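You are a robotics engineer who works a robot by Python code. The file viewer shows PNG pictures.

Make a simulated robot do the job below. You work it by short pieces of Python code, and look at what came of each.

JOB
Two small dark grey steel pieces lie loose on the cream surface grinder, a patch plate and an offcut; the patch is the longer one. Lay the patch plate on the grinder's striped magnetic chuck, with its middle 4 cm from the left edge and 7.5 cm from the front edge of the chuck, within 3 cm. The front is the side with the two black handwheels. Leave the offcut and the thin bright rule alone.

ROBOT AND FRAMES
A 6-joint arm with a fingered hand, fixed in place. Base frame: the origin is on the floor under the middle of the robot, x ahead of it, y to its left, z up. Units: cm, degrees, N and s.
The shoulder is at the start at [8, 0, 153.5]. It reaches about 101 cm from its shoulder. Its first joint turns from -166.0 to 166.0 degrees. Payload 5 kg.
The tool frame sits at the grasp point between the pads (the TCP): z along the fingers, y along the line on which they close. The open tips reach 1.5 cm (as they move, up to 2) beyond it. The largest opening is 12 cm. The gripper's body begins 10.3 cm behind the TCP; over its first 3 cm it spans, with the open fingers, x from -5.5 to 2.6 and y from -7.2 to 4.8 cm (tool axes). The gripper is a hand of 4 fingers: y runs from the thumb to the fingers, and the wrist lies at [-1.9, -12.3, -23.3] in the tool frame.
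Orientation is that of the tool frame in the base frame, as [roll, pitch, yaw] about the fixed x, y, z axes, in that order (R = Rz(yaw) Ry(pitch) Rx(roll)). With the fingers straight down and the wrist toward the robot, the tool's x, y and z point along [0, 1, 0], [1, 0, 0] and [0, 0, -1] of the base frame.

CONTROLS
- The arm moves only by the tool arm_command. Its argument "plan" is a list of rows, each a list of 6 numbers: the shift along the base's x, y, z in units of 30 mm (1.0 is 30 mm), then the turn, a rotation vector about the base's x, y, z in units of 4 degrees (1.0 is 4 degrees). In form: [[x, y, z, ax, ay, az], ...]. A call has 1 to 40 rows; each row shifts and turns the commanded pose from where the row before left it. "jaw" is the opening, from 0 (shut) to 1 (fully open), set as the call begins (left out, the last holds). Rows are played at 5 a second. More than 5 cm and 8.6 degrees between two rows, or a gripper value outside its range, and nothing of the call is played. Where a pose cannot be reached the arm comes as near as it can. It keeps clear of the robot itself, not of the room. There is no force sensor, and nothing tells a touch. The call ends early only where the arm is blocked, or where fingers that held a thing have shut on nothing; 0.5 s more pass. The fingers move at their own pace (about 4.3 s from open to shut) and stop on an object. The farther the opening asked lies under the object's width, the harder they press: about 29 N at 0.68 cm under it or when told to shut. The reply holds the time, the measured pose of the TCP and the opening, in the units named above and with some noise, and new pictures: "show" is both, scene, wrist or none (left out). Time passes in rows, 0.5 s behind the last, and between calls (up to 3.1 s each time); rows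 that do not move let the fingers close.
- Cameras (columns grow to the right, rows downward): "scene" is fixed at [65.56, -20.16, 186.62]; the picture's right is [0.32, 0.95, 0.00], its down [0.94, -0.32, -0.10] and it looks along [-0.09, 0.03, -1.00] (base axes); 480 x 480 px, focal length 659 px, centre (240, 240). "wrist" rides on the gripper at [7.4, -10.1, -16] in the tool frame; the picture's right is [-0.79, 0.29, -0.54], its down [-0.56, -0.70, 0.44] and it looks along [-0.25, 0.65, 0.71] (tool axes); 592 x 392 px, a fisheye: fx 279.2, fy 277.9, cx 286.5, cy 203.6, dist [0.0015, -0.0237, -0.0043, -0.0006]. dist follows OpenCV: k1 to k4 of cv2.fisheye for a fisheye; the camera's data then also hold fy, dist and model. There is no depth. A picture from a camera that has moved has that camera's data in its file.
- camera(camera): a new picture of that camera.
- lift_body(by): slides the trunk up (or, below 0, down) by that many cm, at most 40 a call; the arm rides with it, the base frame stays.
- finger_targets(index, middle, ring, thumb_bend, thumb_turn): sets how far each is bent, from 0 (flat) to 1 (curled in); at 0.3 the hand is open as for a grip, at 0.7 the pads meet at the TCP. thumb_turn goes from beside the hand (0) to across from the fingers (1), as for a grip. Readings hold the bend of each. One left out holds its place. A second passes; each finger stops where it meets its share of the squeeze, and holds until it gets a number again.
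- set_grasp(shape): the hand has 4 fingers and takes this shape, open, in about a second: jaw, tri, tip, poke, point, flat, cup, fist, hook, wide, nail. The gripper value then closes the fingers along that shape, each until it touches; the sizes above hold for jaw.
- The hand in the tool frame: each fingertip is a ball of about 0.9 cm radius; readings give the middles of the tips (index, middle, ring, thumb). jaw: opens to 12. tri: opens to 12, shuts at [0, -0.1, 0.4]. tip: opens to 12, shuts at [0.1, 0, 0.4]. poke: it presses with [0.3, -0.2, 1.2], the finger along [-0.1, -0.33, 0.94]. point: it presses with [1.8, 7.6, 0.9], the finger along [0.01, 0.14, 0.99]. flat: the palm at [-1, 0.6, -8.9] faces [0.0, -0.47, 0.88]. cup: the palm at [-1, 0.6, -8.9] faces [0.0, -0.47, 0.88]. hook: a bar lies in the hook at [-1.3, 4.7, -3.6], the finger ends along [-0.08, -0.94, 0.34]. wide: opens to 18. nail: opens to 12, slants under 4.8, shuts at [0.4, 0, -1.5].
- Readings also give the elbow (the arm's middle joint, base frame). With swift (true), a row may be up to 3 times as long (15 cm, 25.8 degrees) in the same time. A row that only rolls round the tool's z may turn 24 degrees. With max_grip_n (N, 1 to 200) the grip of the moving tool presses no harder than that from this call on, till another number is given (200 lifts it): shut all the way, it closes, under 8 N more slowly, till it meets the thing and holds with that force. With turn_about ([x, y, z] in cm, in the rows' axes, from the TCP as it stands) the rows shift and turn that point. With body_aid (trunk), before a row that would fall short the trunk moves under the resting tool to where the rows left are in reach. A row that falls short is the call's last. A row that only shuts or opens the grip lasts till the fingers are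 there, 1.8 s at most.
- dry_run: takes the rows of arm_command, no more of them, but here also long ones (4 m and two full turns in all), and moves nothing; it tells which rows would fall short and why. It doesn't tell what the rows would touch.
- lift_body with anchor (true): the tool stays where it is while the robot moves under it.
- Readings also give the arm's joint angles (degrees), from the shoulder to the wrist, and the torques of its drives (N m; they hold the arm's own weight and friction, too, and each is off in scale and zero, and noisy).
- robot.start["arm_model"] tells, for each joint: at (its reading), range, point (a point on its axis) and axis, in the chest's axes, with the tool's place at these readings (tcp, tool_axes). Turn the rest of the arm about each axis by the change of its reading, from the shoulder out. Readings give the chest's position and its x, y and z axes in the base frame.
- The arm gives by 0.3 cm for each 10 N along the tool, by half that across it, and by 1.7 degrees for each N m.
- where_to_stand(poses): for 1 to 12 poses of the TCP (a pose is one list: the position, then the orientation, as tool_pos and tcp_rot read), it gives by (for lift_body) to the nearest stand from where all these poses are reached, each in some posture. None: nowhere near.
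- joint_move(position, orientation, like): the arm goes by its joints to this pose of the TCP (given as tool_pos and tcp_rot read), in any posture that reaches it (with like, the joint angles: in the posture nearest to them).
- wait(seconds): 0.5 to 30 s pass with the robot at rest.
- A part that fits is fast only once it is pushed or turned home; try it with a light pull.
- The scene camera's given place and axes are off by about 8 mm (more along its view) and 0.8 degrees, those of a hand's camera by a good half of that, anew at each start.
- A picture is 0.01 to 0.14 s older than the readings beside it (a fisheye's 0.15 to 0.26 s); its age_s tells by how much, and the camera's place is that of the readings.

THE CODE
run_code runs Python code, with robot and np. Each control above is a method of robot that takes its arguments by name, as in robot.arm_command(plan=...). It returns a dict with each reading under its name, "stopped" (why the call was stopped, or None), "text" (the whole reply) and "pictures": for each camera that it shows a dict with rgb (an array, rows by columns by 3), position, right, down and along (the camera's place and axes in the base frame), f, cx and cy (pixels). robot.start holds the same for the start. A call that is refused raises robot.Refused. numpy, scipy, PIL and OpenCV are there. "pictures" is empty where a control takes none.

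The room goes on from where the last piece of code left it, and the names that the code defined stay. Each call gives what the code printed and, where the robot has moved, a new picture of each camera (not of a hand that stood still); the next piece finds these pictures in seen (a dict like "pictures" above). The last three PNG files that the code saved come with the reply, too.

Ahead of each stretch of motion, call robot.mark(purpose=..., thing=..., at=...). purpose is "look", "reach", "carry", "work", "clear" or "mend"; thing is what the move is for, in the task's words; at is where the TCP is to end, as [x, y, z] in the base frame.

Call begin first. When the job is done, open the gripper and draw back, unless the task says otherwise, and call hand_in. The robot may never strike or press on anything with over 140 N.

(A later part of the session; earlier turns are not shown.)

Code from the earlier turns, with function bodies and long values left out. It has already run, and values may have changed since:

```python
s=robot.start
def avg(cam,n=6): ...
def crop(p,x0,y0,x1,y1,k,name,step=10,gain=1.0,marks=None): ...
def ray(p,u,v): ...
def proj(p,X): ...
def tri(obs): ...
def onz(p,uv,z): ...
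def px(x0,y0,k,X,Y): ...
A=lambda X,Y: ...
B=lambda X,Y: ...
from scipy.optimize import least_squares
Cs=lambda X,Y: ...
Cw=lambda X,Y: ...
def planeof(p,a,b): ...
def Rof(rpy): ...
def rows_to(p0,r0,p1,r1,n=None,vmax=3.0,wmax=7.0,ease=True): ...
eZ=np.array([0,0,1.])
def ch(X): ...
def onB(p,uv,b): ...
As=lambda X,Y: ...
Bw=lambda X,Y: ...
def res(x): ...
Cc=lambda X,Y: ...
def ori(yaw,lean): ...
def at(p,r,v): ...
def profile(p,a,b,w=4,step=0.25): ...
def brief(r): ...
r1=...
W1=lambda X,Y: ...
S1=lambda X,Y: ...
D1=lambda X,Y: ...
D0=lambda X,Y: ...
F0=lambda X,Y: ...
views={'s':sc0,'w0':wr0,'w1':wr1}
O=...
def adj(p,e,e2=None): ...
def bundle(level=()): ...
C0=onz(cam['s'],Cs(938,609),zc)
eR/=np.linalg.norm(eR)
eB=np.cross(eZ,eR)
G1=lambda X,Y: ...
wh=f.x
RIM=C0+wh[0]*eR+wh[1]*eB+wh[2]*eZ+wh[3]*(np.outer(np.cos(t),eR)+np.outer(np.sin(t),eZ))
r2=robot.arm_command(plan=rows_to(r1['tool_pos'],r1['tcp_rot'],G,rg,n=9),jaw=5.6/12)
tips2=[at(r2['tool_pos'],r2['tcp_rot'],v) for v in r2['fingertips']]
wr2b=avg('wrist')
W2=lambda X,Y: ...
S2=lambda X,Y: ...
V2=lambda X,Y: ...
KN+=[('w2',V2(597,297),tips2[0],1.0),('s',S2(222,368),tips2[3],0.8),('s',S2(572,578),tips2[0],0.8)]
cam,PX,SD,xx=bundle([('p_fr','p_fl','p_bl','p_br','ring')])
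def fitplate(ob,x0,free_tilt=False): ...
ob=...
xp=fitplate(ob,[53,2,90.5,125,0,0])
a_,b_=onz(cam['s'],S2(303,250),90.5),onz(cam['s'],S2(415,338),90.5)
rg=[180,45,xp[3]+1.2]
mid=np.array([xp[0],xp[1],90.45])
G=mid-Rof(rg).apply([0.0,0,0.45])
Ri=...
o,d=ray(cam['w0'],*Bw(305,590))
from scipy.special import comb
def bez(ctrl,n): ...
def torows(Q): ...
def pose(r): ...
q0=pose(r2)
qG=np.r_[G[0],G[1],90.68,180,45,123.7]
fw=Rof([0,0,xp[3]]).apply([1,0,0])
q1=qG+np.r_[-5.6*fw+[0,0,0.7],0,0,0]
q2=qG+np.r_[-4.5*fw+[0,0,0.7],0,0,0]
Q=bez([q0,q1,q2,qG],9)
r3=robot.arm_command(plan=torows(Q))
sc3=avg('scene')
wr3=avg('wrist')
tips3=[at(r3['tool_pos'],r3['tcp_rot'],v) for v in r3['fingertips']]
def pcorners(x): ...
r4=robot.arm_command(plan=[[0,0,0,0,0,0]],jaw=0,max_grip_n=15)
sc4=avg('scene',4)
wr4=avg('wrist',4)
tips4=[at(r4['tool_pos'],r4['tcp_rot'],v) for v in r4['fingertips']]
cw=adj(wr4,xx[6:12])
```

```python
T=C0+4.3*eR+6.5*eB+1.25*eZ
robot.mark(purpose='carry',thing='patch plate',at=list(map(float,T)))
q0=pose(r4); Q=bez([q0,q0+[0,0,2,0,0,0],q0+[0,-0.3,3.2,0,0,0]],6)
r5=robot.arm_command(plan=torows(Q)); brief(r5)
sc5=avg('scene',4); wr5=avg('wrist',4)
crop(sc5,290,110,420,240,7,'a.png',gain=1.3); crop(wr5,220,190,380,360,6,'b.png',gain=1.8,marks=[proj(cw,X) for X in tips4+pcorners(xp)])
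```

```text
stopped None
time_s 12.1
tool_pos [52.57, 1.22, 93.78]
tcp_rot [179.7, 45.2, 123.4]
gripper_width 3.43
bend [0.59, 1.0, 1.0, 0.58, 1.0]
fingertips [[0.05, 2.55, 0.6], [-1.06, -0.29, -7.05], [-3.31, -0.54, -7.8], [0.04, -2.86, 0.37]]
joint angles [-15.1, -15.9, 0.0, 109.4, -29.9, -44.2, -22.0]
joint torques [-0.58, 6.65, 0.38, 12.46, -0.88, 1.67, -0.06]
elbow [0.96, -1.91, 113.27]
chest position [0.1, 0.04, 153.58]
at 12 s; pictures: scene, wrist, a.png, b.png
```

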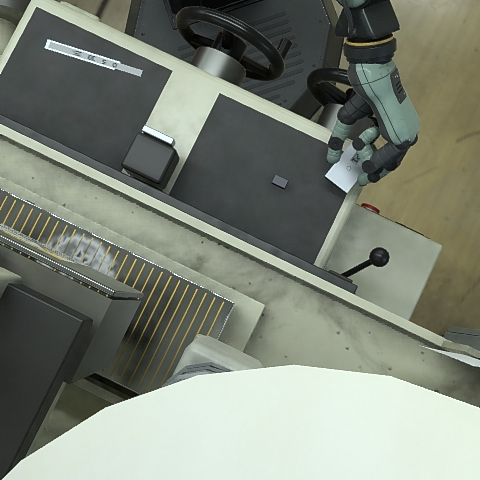

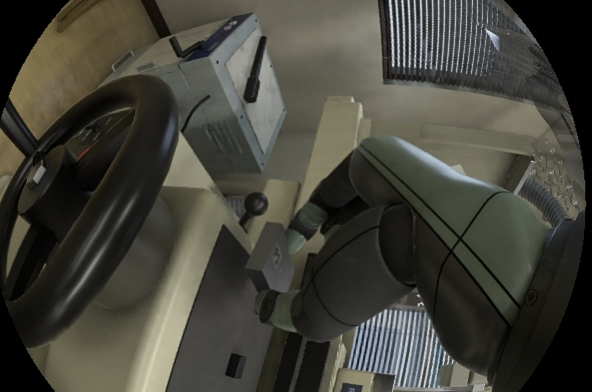

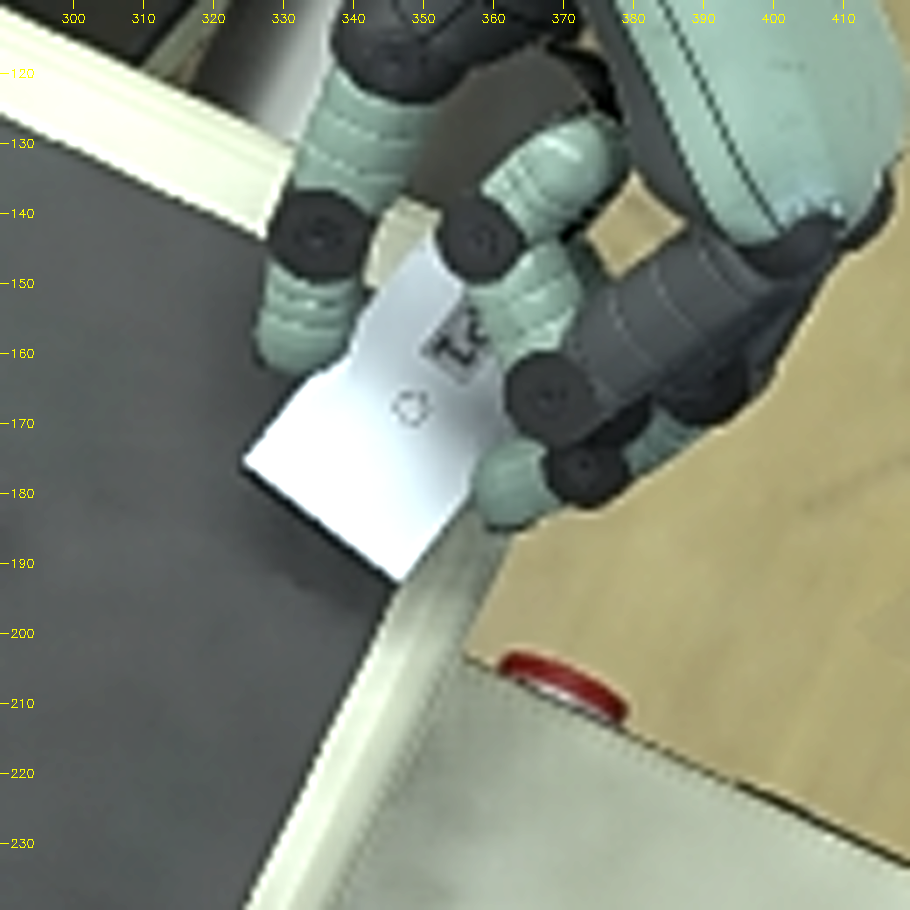

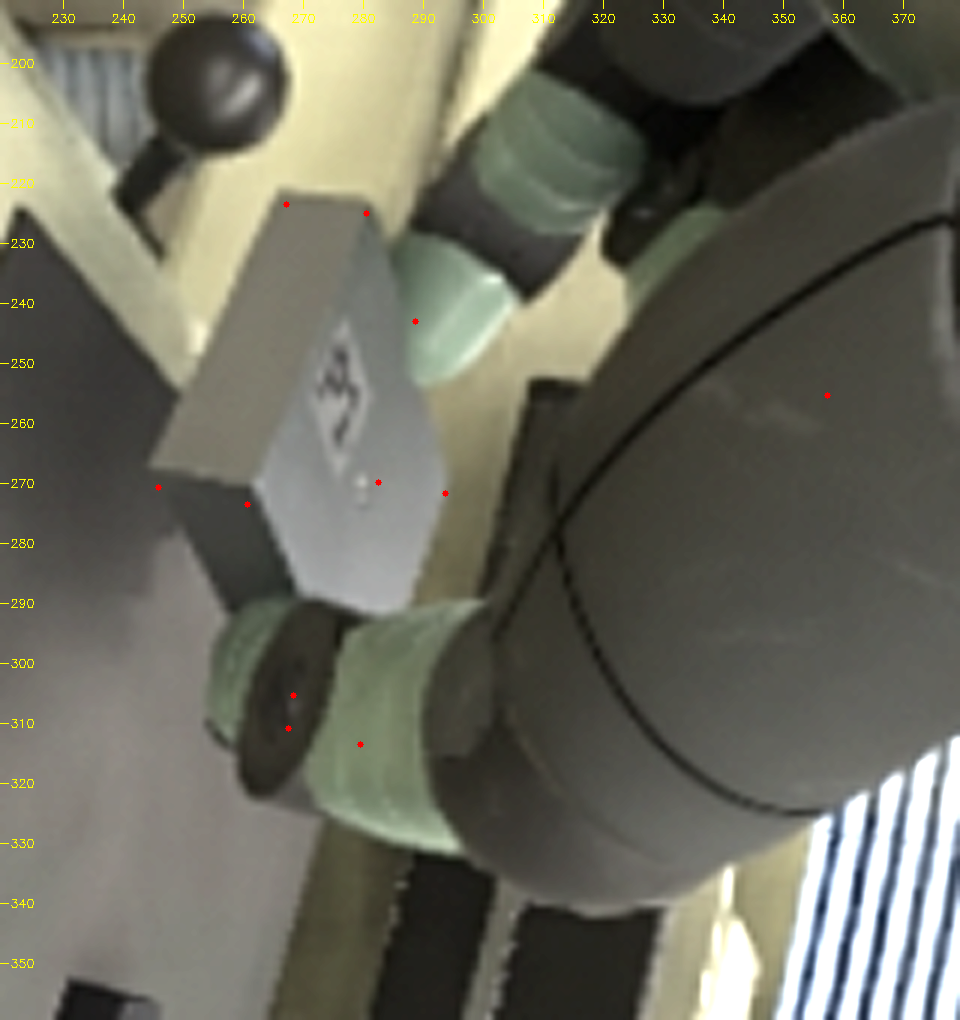

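```python
def onx(c,uv,r,x):
    o,d=ray(c,*uv); R=Rof(r['tcp_rot']).inv(); o=R.apply(o-r['tool_pos']); d=R.apply(d); return o+d*(x-o[0])/d[0]
S5=lambda X,Y:px(290,110,7,X,Y); S1b=lambda X,Y:px(200,0,4,X,Y); H0=lambda X,Y:px(330,0,5,X,Y)
print('PIP',onx(cam['s'],S5(548,396),r5,-4.5),'MCP',onx(cam['s'],S5(790,240),r5,-4.5))
# triangulate the side seam of the palm in the tool frame, from the start view and the leaned view
def tray(uv,r):
    o,d=ray(cam['s'],*uv); R=Rof(r['tcp_rot']).inv(); return R.apply(o-r['tool_pos']),R.apply(d)
seam0=np.array([H0(*q) for q in [(175,405),(155,450),(152,520),(158,575),(170,630),(205,675),(238,730),(258,820),(268,900),(275,980),(315,1060)]])
seam0=np.array([np.interp(np.linspace(0,10,400),np.arange(11),seam0[:,j]) for j in(0,1)]).T
for q in [(640,335),(673,398),(715,465),(765,530),(805,590),(830,628)]:
    o,d=tray(S1b(*q),r1); best=None
    for uv in seam0:
        a,e=tray(uv,s); n=np.cross(d,e); g=abs((a-o)@n)/np.linalg.norm(n)
        if best is None or g<best[0]: best=(g,o+d*np.cross(a-o,e)@n/(n@n))
    print(q,round(best[0],2),best[1])
HP=[onx(cam['s'],S1b(*q),r1,x) for q,x in [((815,648),-4.9),((790,635),-4.9),((845,640),-4.8),((885,615),-4.3),((895,560),-4.3),((755,600),-4.9),((805,590),-5.3),((765,530),-5.3),((730,540),-5.0),((715,465),-5.5),((690,480),-5.4),((673,398),-6.1),((640,440),-6.0),((605,420),-5.6),((585,370),-5.6),((640,335),-6),((560,300),-5.5),((760,290),-5.5)]]
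pip=onx(cam['s'],S5(548,396),r5,-4.6)
HP+=[pip+[0,.95*np.cos(a),.95*np.sin(a)] for a in np.linspace(0,6.28,9)]+[pip*(1-k)+k*HP[2]+[0,dy,0] for k in(.25,.5,.75) for dy in(-.6,.6)]
HP=np.array(HP); print(HP[:17])
def clear(q):
    P=np.array([ch(at(q[:3],q[3:],v)) for v in HP])
    def bd(lo,hi):
        e=np.maximum(np.array(lo)-P,P-np.array(hi)); return (np.linalg.norm(np.maximum(e,0),axis=1)+np.minimum(e.max(1),0)).min()
    return round(bd([-6,4.5,10.3],[2.2,20,40]),2),round(bd([8.6,3.3,12.1],[35,20,30]),2)
for lean in(45,48,50):
  for yaw in(135,145,150):
    print(lean,yaw,[ (r_,b_,*map(float,clear(np.r_[C0+r_*eR+b_*eB+1.3*eZ,180,lean,yaw]))) for r_,b_ in[(4,7.2),(4.5,6.5),(4.8,6.0)]])
```

```text
PIP [-4.5   1.84 -4.07] MCP [-4.5   3.55 -9.55]
(640, 335) 0.0 [-72.96  -2.74 -43.75]
(673, 398) 0.01 [-71.75  -1.53 -42.54]
(715, 465) 0.01 [-70.13   0.09 -40.92]
(765, 530) 0.01 [-68.23   1.99 -39.01]
(805, 590) 0.01 [-66.5    3.72 -37.29]
(830, 628) 0.0 [-65.32   4.9  -36.11]
[[ -4.9    2.77  -9.33]
 [ -4.9    1.95  -9.29]
 [ -4.8    3.36  -9.98]
 [ -4.3    3.95 -11.05]
 [ -4.3    3.27 -12.68]
 [ -4.9    0.53  -9.7 ]
 [ -5.3    1.53 -10.97]
 [ -5.3   -0.37 -11.96]
 [ -5.    -1.04 -11.  ]
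 [ -5.5   -2.58 -13.01]
 [ -5.4   -2.95 -12.19]
 [ -6.1   -4.58 -14.4 ]
 [ -6.    -4.76 -12.77]
 [ -5.6   -5.9  -12.57]
 [ -5.6   -7.1  -13.58]
 [ -6.    -6.25 -15.47]
 [ -5.5   -8.68 -14.97]]
45 135 [(4, 7.2, -0.04, 0.9), (4.5, 6.5, 0.66, 1.6), (4.8, 6.0, 0.71, 2.1)]
45 145 [(4, 7.2, 0.33, -0.05), (4.5, 6.5, 0.71, 0.65), (4.8, 6.0, 0.97, 1.15)]
45 150 [(4, 7.2, 0.52, -0.65), (4.5, 6.5, 0.81, 0.05), (4.8, 6.0, 1.16, 0.55)]
48 135 [(4, 7.2, 0.44, 1.59), (4.5, 6.5, 0.79, 2.29), (4.8, 6.0, 0.98, 2.79)]
48 145 [(4, 7.2, 0.79, 0.6), (4.5, 6.5, 1.0, 1.3), (4.8, 6.0, 1.36, 1.8)]
48 150 [(4, 7.2, 0.8, -0.0), (4.5, 6.5, 1.16, 0.7), (4.8, 6.0, 1.56, 1.2)]
50 135 [(4, 7.2, 0.76, 2.04), (4.5, 6.5, 0.94, 2.74), (4.8, 6.0, 1.23, 3.24)]
50 145 [(4, 7.2, 0.89, 1.03), (4.5, 6.5, 1.25, 1.73), (4.8, 6.0, 1.64, 2.23)]
50 150 [(4, 7.2, 0.96, 0.42), (4.5, 6.5, 1.42, 1.12), (4.8, 6.0, 1.84, 1.62)]
at 12 s; pictures: none, as the robot has not moved
```

```python
def cq(r_,b_,h_,lean,yaw): return np.r_[C0+r_*eR+b_*eB+h_*eZ,180,lean,yaw]
q0=pose(r5); print(ch(q0[:3]))
Q=bez([q0,cq(-4,-23,2,46,128),cq(3,-15,5.5,48,140),cq(4.5,0,3.8,50,145)],22)
print(np.array([ch(q[:3]) for q in Q[::2]])); print(min(min(clear(q)) for q in Q))
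pl=torows(Q); d=robot.dry_run(plan=pl+torows([Q[-1],cq(4.5,6.5,1.2,50,145)]))['text']; print(d)
if 'every row' in d:
    robot.mark(purpose='carry',thing='patch plate',at=list(map(float,cq(4.5,6.5,1.2,50,145)[:3])))
    r6=robot.arm_command(plan=pl); brief(r6)
    sc6=avg('scene'); wr6=avg('wrist'); cw=adj(wr6,xx[6:12])
    tips6=[at(r6['tool_pos'],r6['tcp_rot'],v) for v in r6['fingertips']]
    M=tips6+[C0,C0+15*eB,C0+5*eR,C0+10*eR,PX['hood'],PX['guard']]
    crop(sc6,60,160,280,380,5,'a.png',gain=1.2,marks=[proj(cam['s'],X) for X in M]); crop(wr6,0,0,592,392,3,'b.png',gain=1.5,step=20,marks=[proj(cw,X) for X in M])
```

```text
[ -6.37 -24.51 -12.49]
[[ -6.37 -24.51 -12.49]
 [ -6.22 -24.41 -11.66]
 [ -5.76 -24.06  -9.42]
 [ -4.86 -23.23  -6.18]
 [ -3.4  -21.57  -2.55]
 [ -1.45 -18.76   0.7 ]
 [  0.6  -14.91   2.89]
 [  2.29 -10.62   3.93]
 [  3.43  -6.52   4.19]
 [  4.09  -3.13   4.08]
 [  4.41  -0.84   3.89]
 [  4.5    0.     3.8 ]]
4.42
would fall short: row 3, 4, 5, 6, 7, 8, 9, 10, 11, 12, 13, 14, 15, 16, 17 (row 3: the arm would meet the robot's body; short by 0.5 cm and 0.0 degrees; another posture of the arm reaches the last pose; with body_aid the robot looks for a place from which the rows are in reach)
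fingertips at the last pose, as now bent (base frame): [[68.5, -26.6, 107.1], [62.8, -26.0, 112.8], [63.3, -26.7, 115.0], [65.4, -30.9, 107.2]]
at 12 s; pictures: scene, wrist
```

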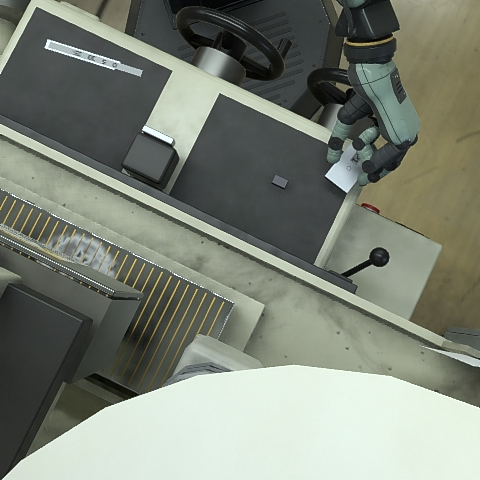

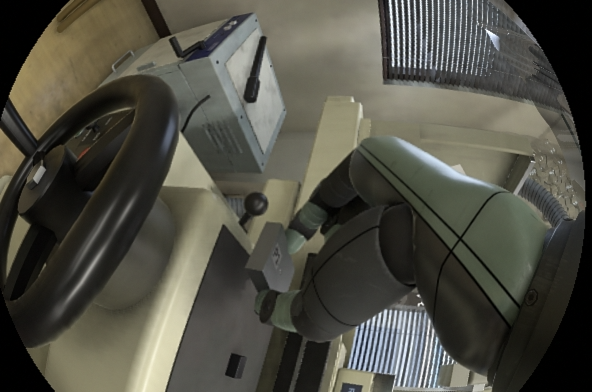

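```python
o,n=planeof(cam['s'],A(0,872),A(505,1118))
for q in [B(1100,5),B(1215,335)]:
    a,d=ray(cam['w0'],*q); print('rim',ch(a+d*((o-a)@n)/(d@n)))
print('dog',[ch(tri([(cam['s'],S1(240,1121)),(cam['w1'],W1(1145,575))])[0])])
o,n=planeof(cam['s'],px(90,240,6,290,0),px(90,240,6,1050,390))
for q in [Cw(170,690),Cw(262,915),Cw(105,705),Cw(45,728)]:
    a,d=ray(cam['w0'],*q); print('chuck base',ch(a+d*((o-a)@n)/(d@n)))
cands=[[q0,cq(-8,-20,-5,45,123),cq(-4,-15,5.5,46,128),cq(4.5,0,3.8,50,145)],
       [q0,cq(-7,-20,-4,45,123),cq(-1,-13,5.5,46,128),cq(4.5,0,3.8,50,145)],
       [q0,cq(-6,-20,-4,45,123),cq(1,-12,5.5,46,130),cq(4.5,0,3.8,50,145)]]
for c in cands:
    Q=bez(c,22); d=robot.dry_run(plan=torows(Q)+torows([Q[-1],cq(4.5,6.5,1.2,50,145)]))['text']; print(d.split('\n')[0]); print([list(np.round(ch(q[:3]),1).tolist()) for q in Q[2::2]])
```

```text
rim [-12.33  -7.82  -8.52]
rim [-4.97 -7.88 -8.78]
dog [array([-11.3 , -10.3 , -10.72])]
chuck base [ 2.51 -1.47 -2.79]
chuck base [ 9.89 -1.64 -2.6 ]
chuck base [ 2.76 -1.52 -5.69]
chuck base [ 3.35 -1.58 -8.8 ]
every row is in reach
[[-6.5, -24.1, -11.8], [-6.7, -23.0, -9.9], [-6.6, -21.2, -7.1], [-6.0, -18.9, -3.8], [-4.6, -15.9, -0.7], [-2.7, -12.5, 1.8], [-0.6, -8.8, 3.2], [1.4, -5.4, 3.9], [3.0, -2.6, 4.0], [4.1, -0.7, 3.9], [4.5, 0.0, 3.8]]
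every row is in reach
[[-6.4, -24.1, -11.8], [-6.4, -23.1, -9.9], [-6.0, -21.3, -7.2], [-5.0, -19.0, -4.0], [-3.5, -16.0, -1.0], [-1.7, -12.6, 1.4], [0.2, -9.0, 3.1], [2.0, -5.5, 3.8], [3.3, -2.6, 4.0], [4.2, -0.7, 3.9], [4.5, 0.0, 3.8]]
every row is in reach
[[-6.3, -24.1, -11.8], [-6.1, -23.1, -9.9], [-5.4, -21.3, -7.3], [-4.3, -19.0, -4.3], [-2.7, -16.1, -1.4], [-0.8, -12.7, 1.1], [1.0, -9.1, 2.9], [2.5, -5.7, 3.8], [3.6, -2.7, 4.0], [4.3, -0.7, 3.9], [4.5, 0.0, 3.8]]
at 12 s; pictures: scene, wrist
```

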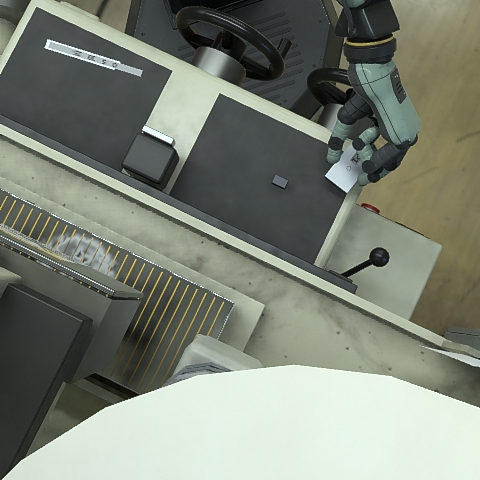

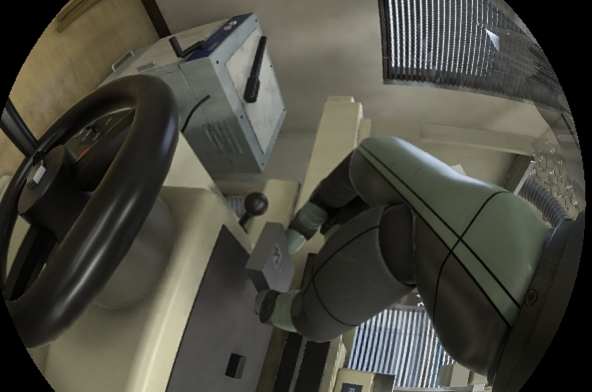

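```python
Q=bez([q0,cq(-7.5,-19,-5,45,123),cq(-2,-12.5,5.5,46,128),cq(4.5,0,3.8,50,145)],20)
pl=torows(Q); d=robot.dry_run(plan=pl)['text']; print(d.split('\n')[0])
if 'every row' in d:
    robot.mark(purpose='carry',thing='patch plate',at=list(map(float,cq(4.5,6.5,1.2,50,145)[:3])))
    r6=robot.arm_command(plan=pl); brief(r6)
    sc6=avg('scene'); wr6=avg('wrist'); cw=adj(wr6,xx[6:12])
    tips6=[at(r6['tool_pos'],r6['tcp_rot'],v) for v in r6['fingertips']]
    M=tips6+[C0,C0+15*eB,C0+5*eR,C0+10*eR,PX['hood'],PX['guard']]
    crop(sc6,60,160,280,380,5,'a.png',gain=1.2,marks=[proj(cam['s'],X) for X in M]); crop(wr6,0,0,592,392,3,'b.png',gain=1.5,step=20,marks=[proj(cw,X) for X in M])
```

```text
every row is in reach
stopped None
time_s 16.6
tool_pos [62.15, -23.87, 110.08]
tcp_rot [-180.0, 49.8, 144.8]
gripper_width 3.48
bend [0.59, 1.0, 1.0, 0.58, 1.0]
fingertips [[0.05, 2.55, 0.6], [-1.06, -0.29, -7.05], [-3.31, -0.54, -7.8], [0.02, -2.8, 0.37]]
joint angles [36.0, 8.4, 0.0, 110.1, 39.4, -73.6, -103.7]
joint torques [-1.03, 16.34, 0.46, 11.53, 1.38, 1.78, -0.06]
elbow [16.03, -5.77, 113.67]
chest position [0.09, 0.04, 153.58]
at 17 s; pictures: scene, wrist, a.png, b.png
```

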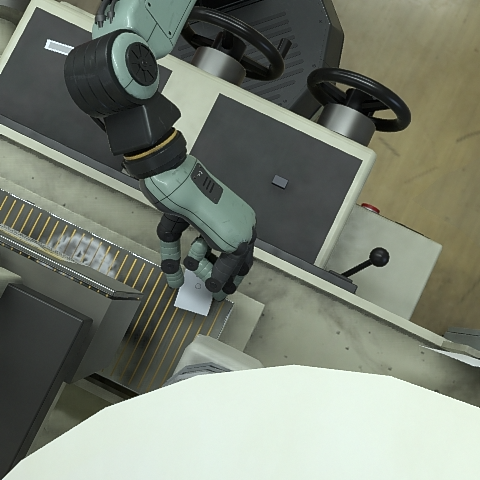

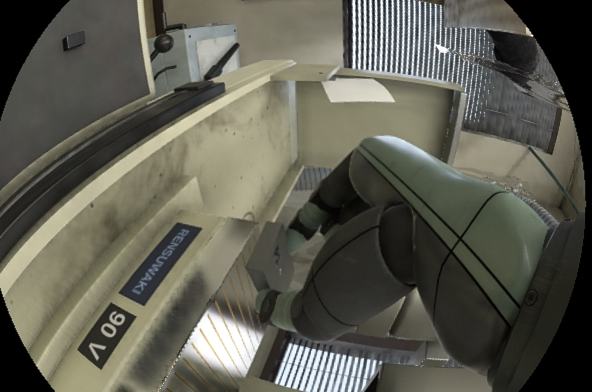

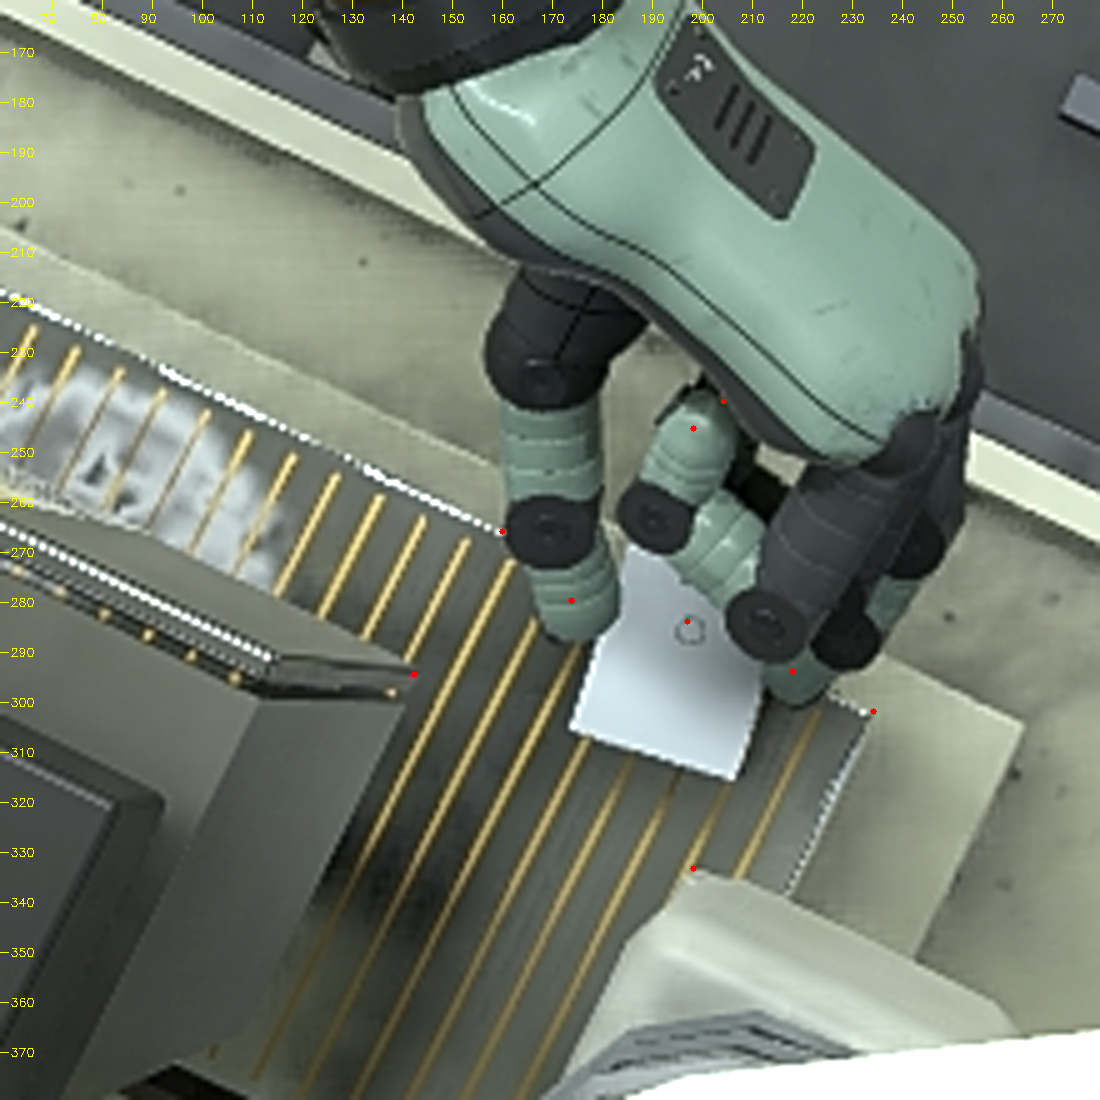

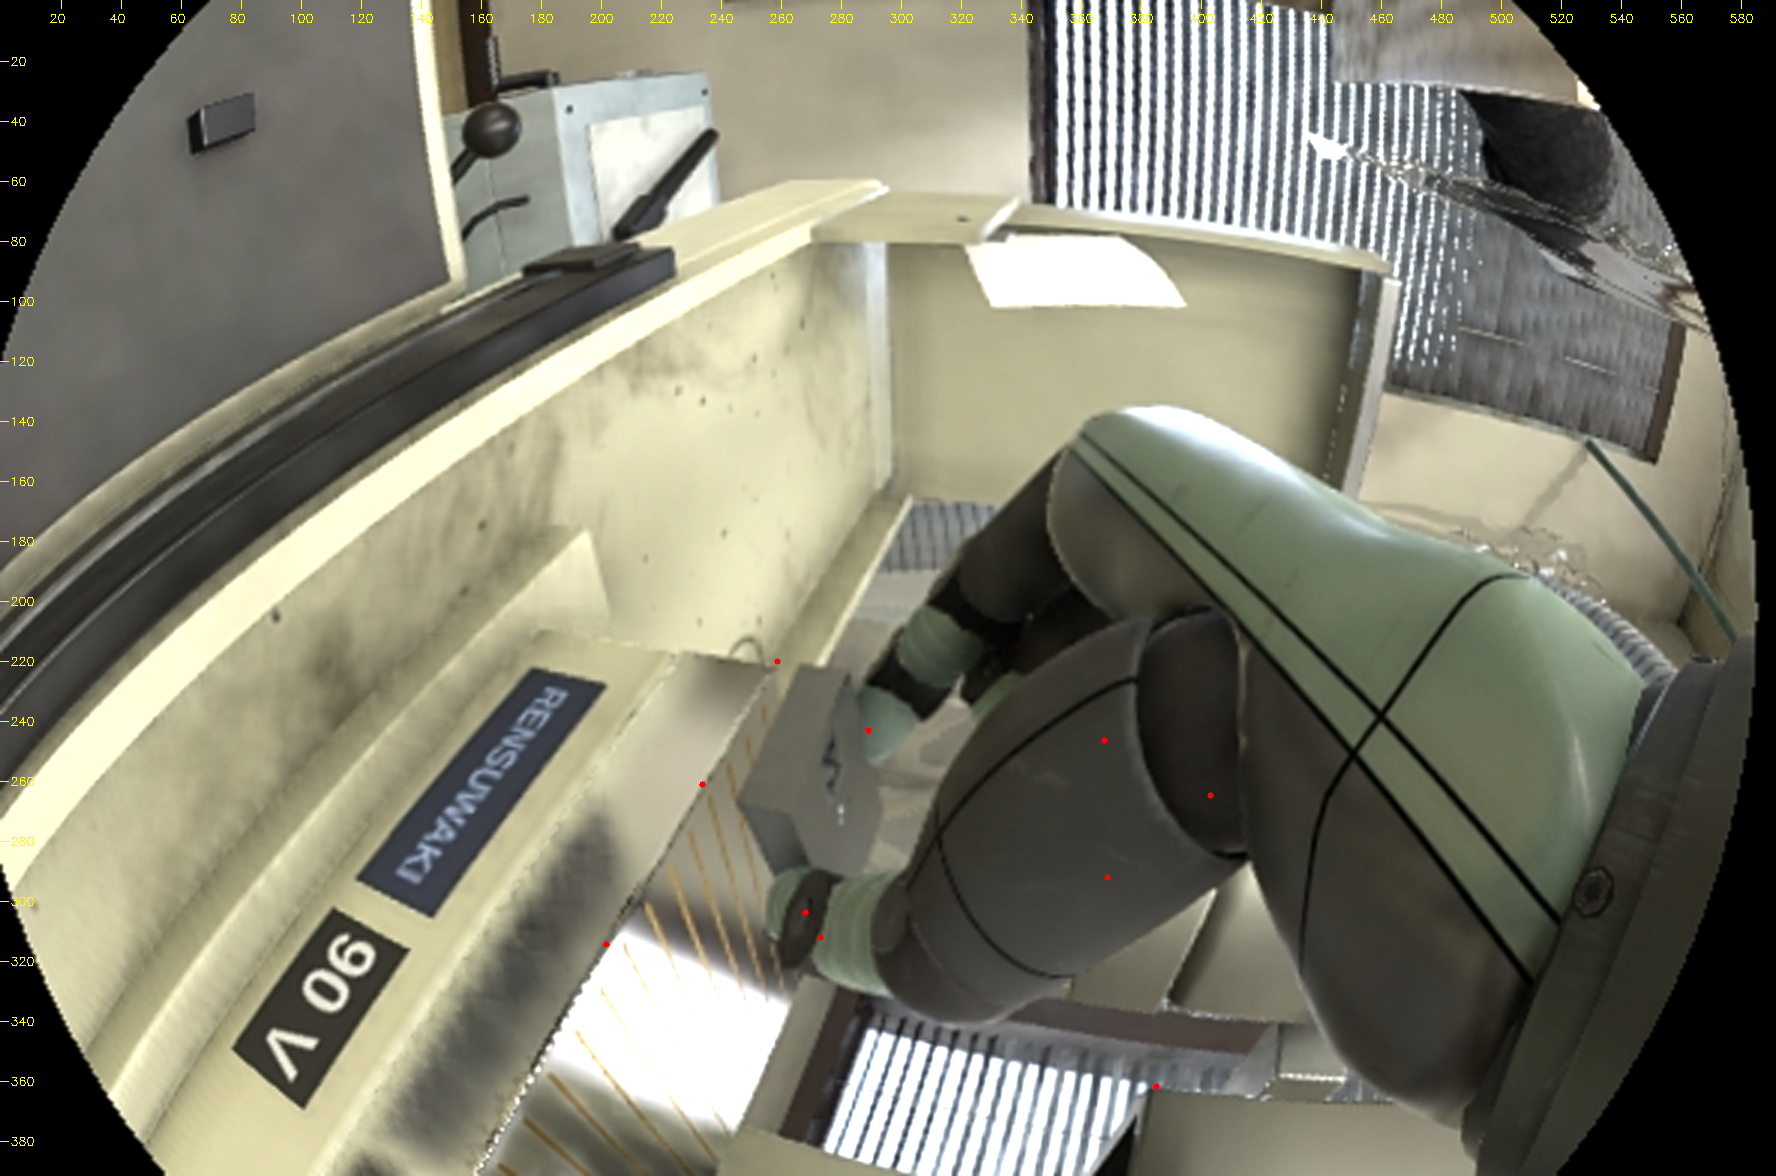

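```python
crop(wr6,210,200,330,340,8,'a.png',gain=1.8,marks=[proj(cw,X) for X in M])
crop(wr6,340,270,520,392,7,'b.png',gain=1.8,marks=[proj(cw,X) for X in M+[C0+2*eR+b_*eB+10.3*eZ for b_ in(8,12,16)]+[C0+8.64*eR+3.35*eB+h_*eZ for h_ in(14,16,18)]])
```

```text
at 17 s; pictures: a.png, b.png
```

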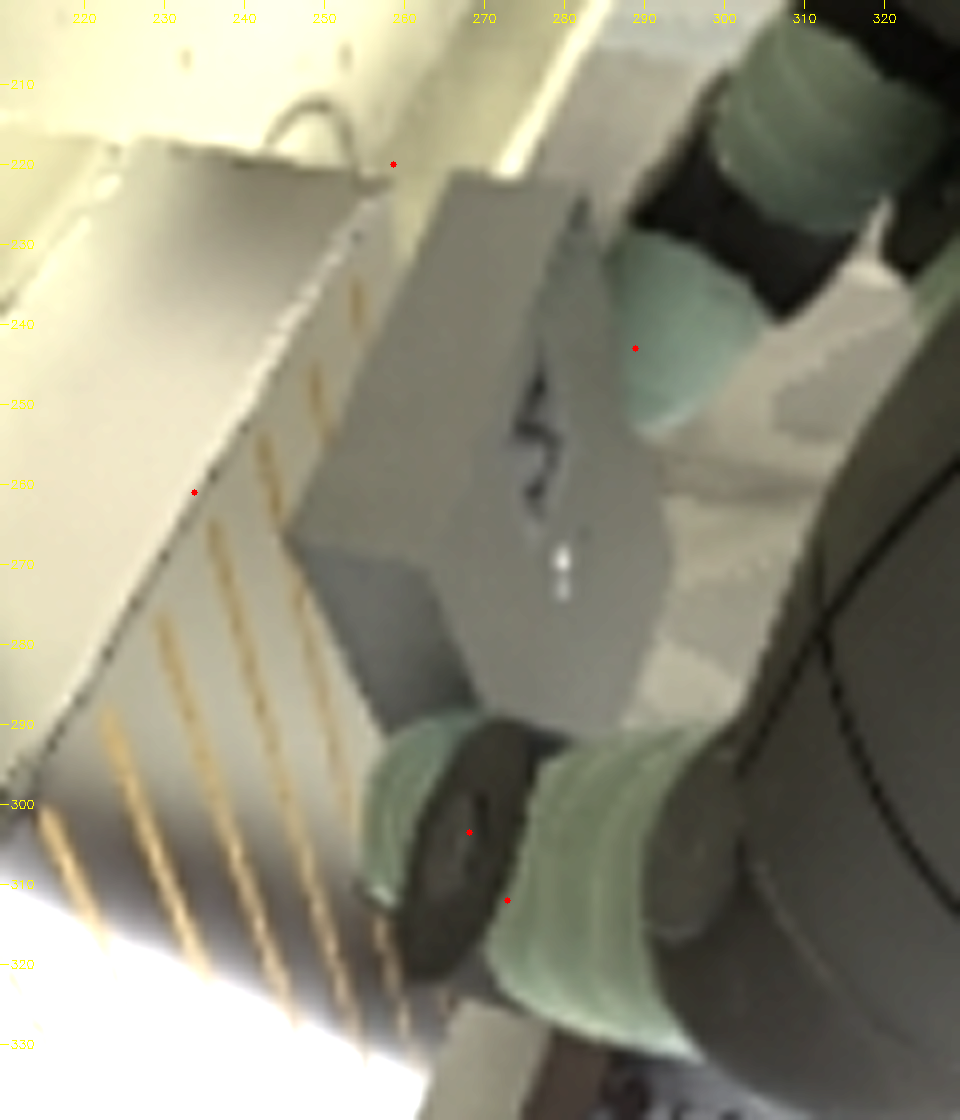

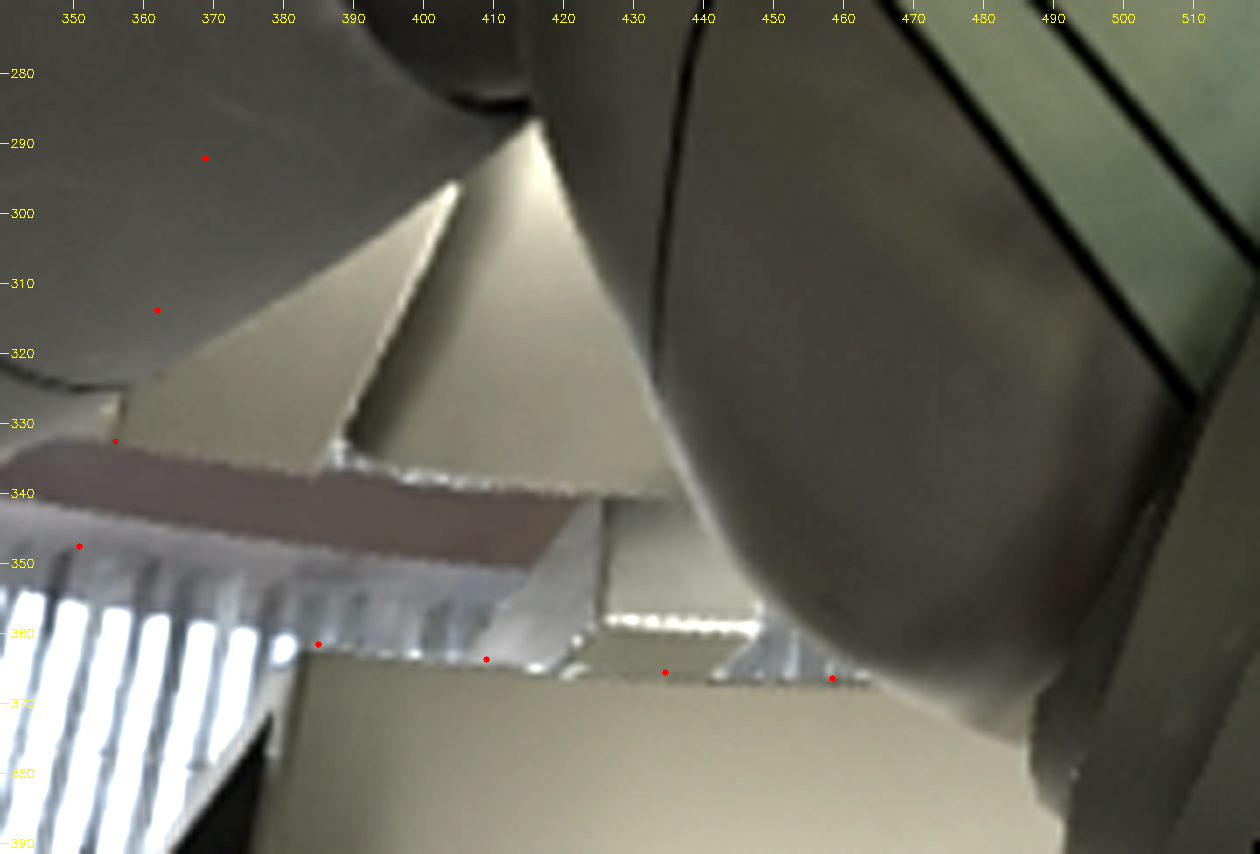

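```python
W6=lambda X,Y:px(210,200,8,X,Y); S6=lambda X,Y:px(60,160,5,X,Y)
Xc,e=tri([(cam['s'],Cs(938,609)),(cw,W6(391,183))]); print('corner',Xc,e,ch(Xc))
Xs=[tri([(cam['s'],px(90,240,6,*a)),(cw,W6(*b))]) for a,b in [((803,370),(356,277)),((750,343),(314,362)),((697,317),(262,432)),((644,292),(212,520)),((592,267),(162,615)),((539,240),(106,708)),((487,214),(45,808))]]
print([(ch(X),e) for X,e in Xs])
xh=fitplate([(cw,W6(285,537),(3,-2,-1)),(cw,W6(428,568),(3,-2,0)),(cw,W6(452,170),(3,2,-1)),(cw,W6(582,182),(3,2,0)),(cw,W6(674,558),(-3,2,0)),(cam['s'],S6(569,729),(-3,-2,0)),(cam['s'],S6(736,781),(-3,2,0)),(cam['s'],S6(690,629),(0,0,0))],[62,-24,110,143,0,0],True)
print('plate - tcp',ch(xh[:3])-ch(r6['tool_pos']))
dz=np.mean([ch(X)[2] for X,e in Xs]); print('dz',dz)
q0=pose(r6); qT=cq(4.4,6.5,1.3+dz,50,145)
Q=bez([q0,cq(4.45,3.5,2.9+dz,50,145),cq(4.4,6.5,2.0+dz,50,145),qT],14)
cl=[clear(q) for q in Q]; print(np.c_[[ch(q[:3]) for q in Q],cl][6:])
assert np.min(cl)>0.9 and abs(dz)<0.4
robot.mark(purpose='carry',thing='patch plate',at=list(map(float,qT[:3])))
r7=robot.arm_command(plan=torows(Q)); brief(r7); print(ch(r7['tool_pos']))
sc7=avg('scene'); wr7=avg('wrist'); cw=adj(wr7,xx[6:12])
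crop(sc7,70,210,270,400,5,'a.png',gain=1.2); crop(wr7,210,200,330,340,8,'b.png',gain=1.8)
```

```text
corner [ 65.43 -20.7  106.28] [0.09, 0.09] [0.09 0.07 0.01]
[(array([1.24, 0.52, 0.01]), [0.03, 0.03]), (array([2.48, 0.53, 0.07]), [0.08, 0.08]), (array([3.63, 0.5 , 0.01]), [0.03, 0.03]), (array([4.82, 0.51, 0.02]), [0.04, 0.04]), (array([6.01, 0.53, 0.05]), [0.07, 0.07]), (array([7.2 , 0.5 , 0.07]), [0.05, 0.05]), (array([8.38, 0.48, 0.05]), [0.05, 0.05])]
[ 62.3  -24.01 109.81 144.23   0.99   4.03] [ 1.5  0.9 -1.4 -0.2  1.4 -0.8 -1.2 -0.9 -0.1 -0.4 -0.7  0.3 -0.8 -0.
 -0.5  0.4  0.   0. ]
plate - tcp [-0.01  0.21 -0.27]
dz 0.040091589868473373
[[4.52 2.68 3.1  2.33 5.54]
 [4.49 3.41 2.89 2.06 4.82]
 [4.47 4.13 2.66 1.8  4.1 ]
 [4.44 4.81 2.42 1.52 3.42]
 [4.42 5.43 2.17 1.28 2.8 ]
 [4.41 5.94 1.92 1.27 2.29]
 [4.4  6.3  1.67 1.2  1.93]
 [4.4  6.48 1.44 1.17 1.75]
 [4.4  6.5  1.34 1.22 1.73]]
stopped None
time_s 19.6
tool_pos [67.21, -28.39, 107.53]
tcp_rot [179.8, 50.2, 145.2]
gripper_width 3.48
bend [0.59, 1.0, 1.0, 0.58, 1.0]
fingertips [[0.05, 2.55, 0.6], [-1.06, -0.29, -7.05], [-3.31, -0.54, -7.8], [-0.04, -2.78, 0.28]]
joint angles [37.0, 15.9, 0.0, 95.0, 42.4, -68.3, -110.3]
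joint torques [-0.7, 20.63, 0.3, 10.42, 1.52, 1.52, -0.07]
elbow [19.74, -9.09, 115.62]
chest position [0.1, 0.01, 153.58]
[4.29 6.76 1.26]
at 20 s; pictures: scene, wrist, a.png, b.png
```

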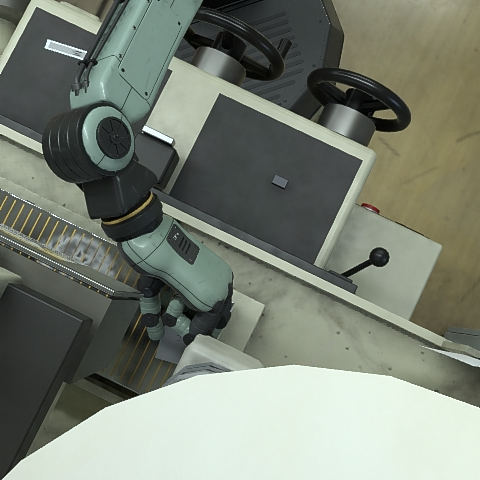

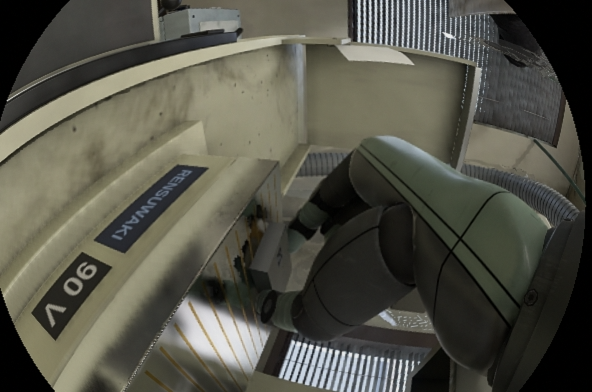

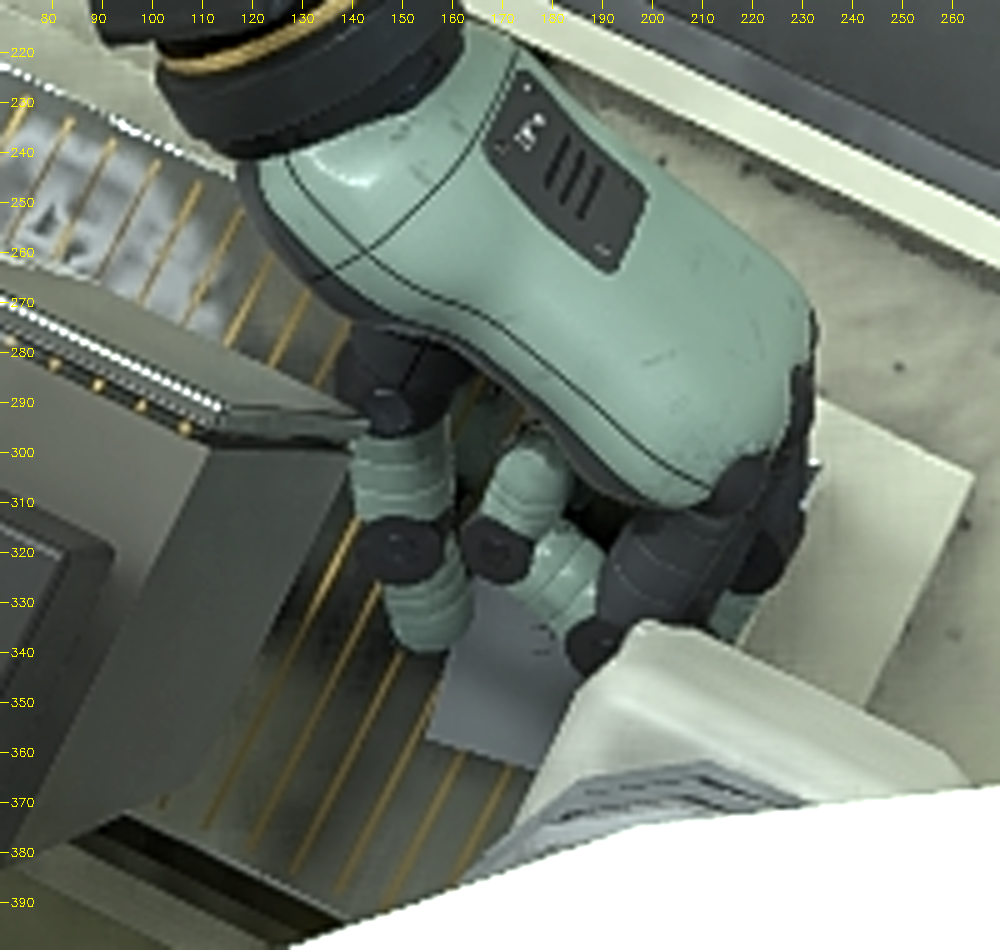

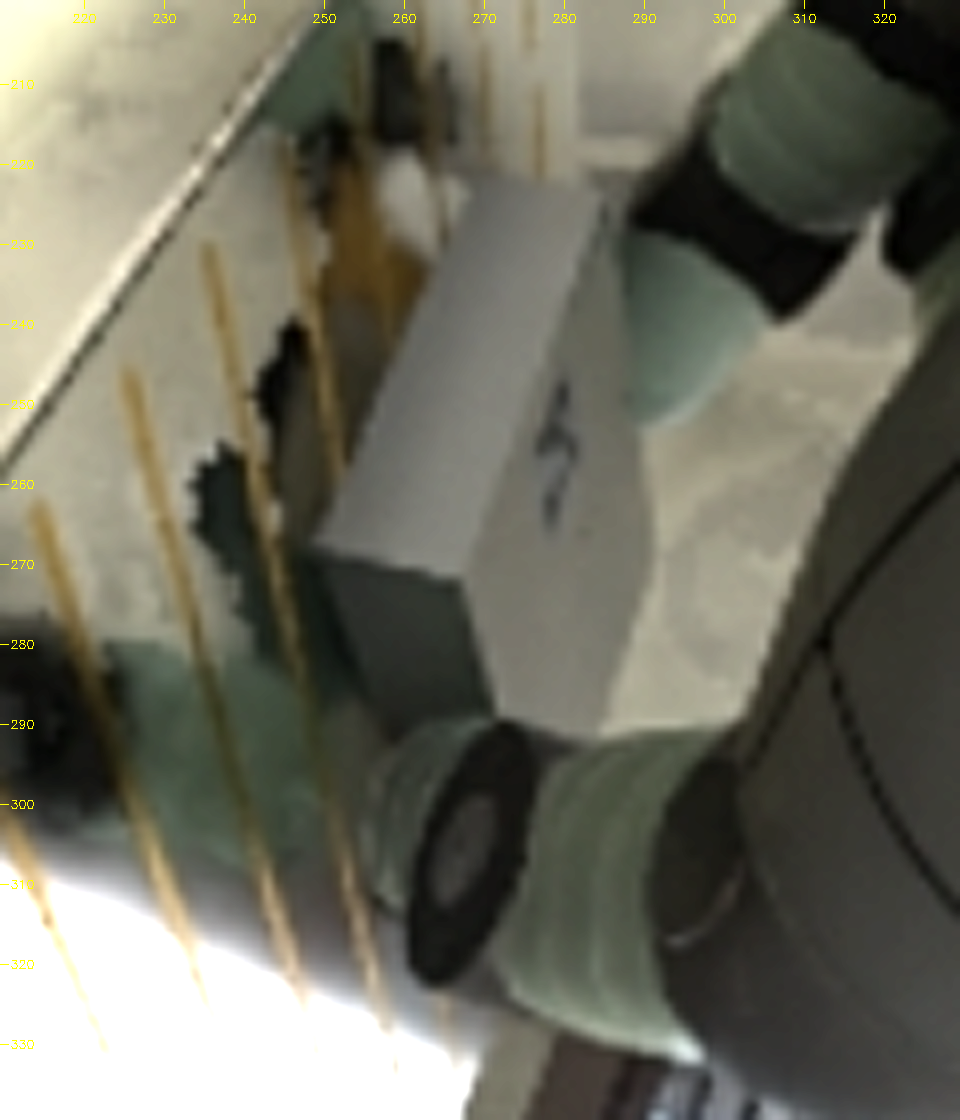

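```python
q0=pose(r7); fw=Rof([0,0,144.5]).apply([1,0,0])
qE=cq(3,-11,9,46,135)
Q=bez([q0,q0+np.r_[4.5*fw+[0,0,2.4],0,0,0],q0+np.r_[10*fw+[0,0,5],0,0,0],qE],14)
cl=[clear(q) for q in Q]; print(np.c_[[ch(q[:3]) for q in Q],cl][:7])
d=robot.dry_run(plan=torows(Q))['text']; print(d.split('\n')[0])
assert 'every row' in d
robot.mark(purpose='clear',thing='patch plate',at=list(map(float,qE[:3])))
r8=robot.arm_command(plan=[[0,0,0,0,0,0]],jaw=5.7/12); brief(r8)
if r8['gripper_width']>5.0:
    r9=robot.arm_command(plan=torows(Q)); brief(r9)
sc9=avg('scene'); wr9=avg('wrist'); cw=adj(wr9,xx[6:12])
TT=C0+4*eR+7.5*eB+1.05*eZ
crop(sc9,120,270,260,400,8,'a.png',gain=1.2,marks=[proj(cam['s'],TT)]); crop(wr9,130,200,330,392,5,'b.png',gain=1.6,marks=[proj(cw,TT)])
```

```text
[[ 4.29  6.76  1.26  1.13  1.47]
 [ 4.33  6.5   1.4   1.21  1.72]
 [ 4.45  5.8   1.77  1.46  2.43]
 [ 4.61  4.7   2.34  1.66  3.52]
 [ 4.8   3.29  3.06  2.01  4.94]
 [ 4.95  1.64  3.87  2.92  5.33]
 [ 5.02 -0.2   4.72  4.54  5.96]]
every row is in reach
stopped None
time_s 21.3
tool_pos [67.15, -28.18, 107.53]
tcp_rot [179.8, 50.2, 145.2]
gripper_width 5.65
bend [0.5, 0.93, 0.95, 0.51, 1.0]
fingertips [[-0.02, 3.72, 0.51], [-1.11, -0.41, -5.66], [-3.27, -0.82, -6.58], [-0.02, -3.91, 0.36]]
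joint angles [37.0, 15.9, 0.0, 94.9, 42.4, -68.2, -110.4]
joint torques [-0.99, 18.99, 0.25, 10.05, 1.38, 1.18, -0.1]
elbow [19.85, -8.98, 115.53]
chest position [0.07, 0.03, 153.58]
stopped None
time_s 24.5
tool_pos [55.31, -14.75, 115.19]
tcp_rot [-179.6, 46.1, 135.4]
gripper_width 5.65
bend [0.5, 0.93, 0.95, 0.51, 1.0]
fingertips [[-0.02, 3.72, 0.51], [-1.11, -0.41, -5.66], [-3.27, -0.82, -6.58], [-0.02, -3.91, 0.36]]
joint angles [24.4, -1.4, 0.0, 134.2, 21.4, -80.2, -79.0]
joint torques [-0.59, 10.24, 0.3, 9.09, 0.76, 1.52, -0.08]
elbow [10.45, -1.23, 112.8]
chest position [0.09, 0.04, 153.58]
at 24 s; pictures: scene, wrist, a.png, b.png
```

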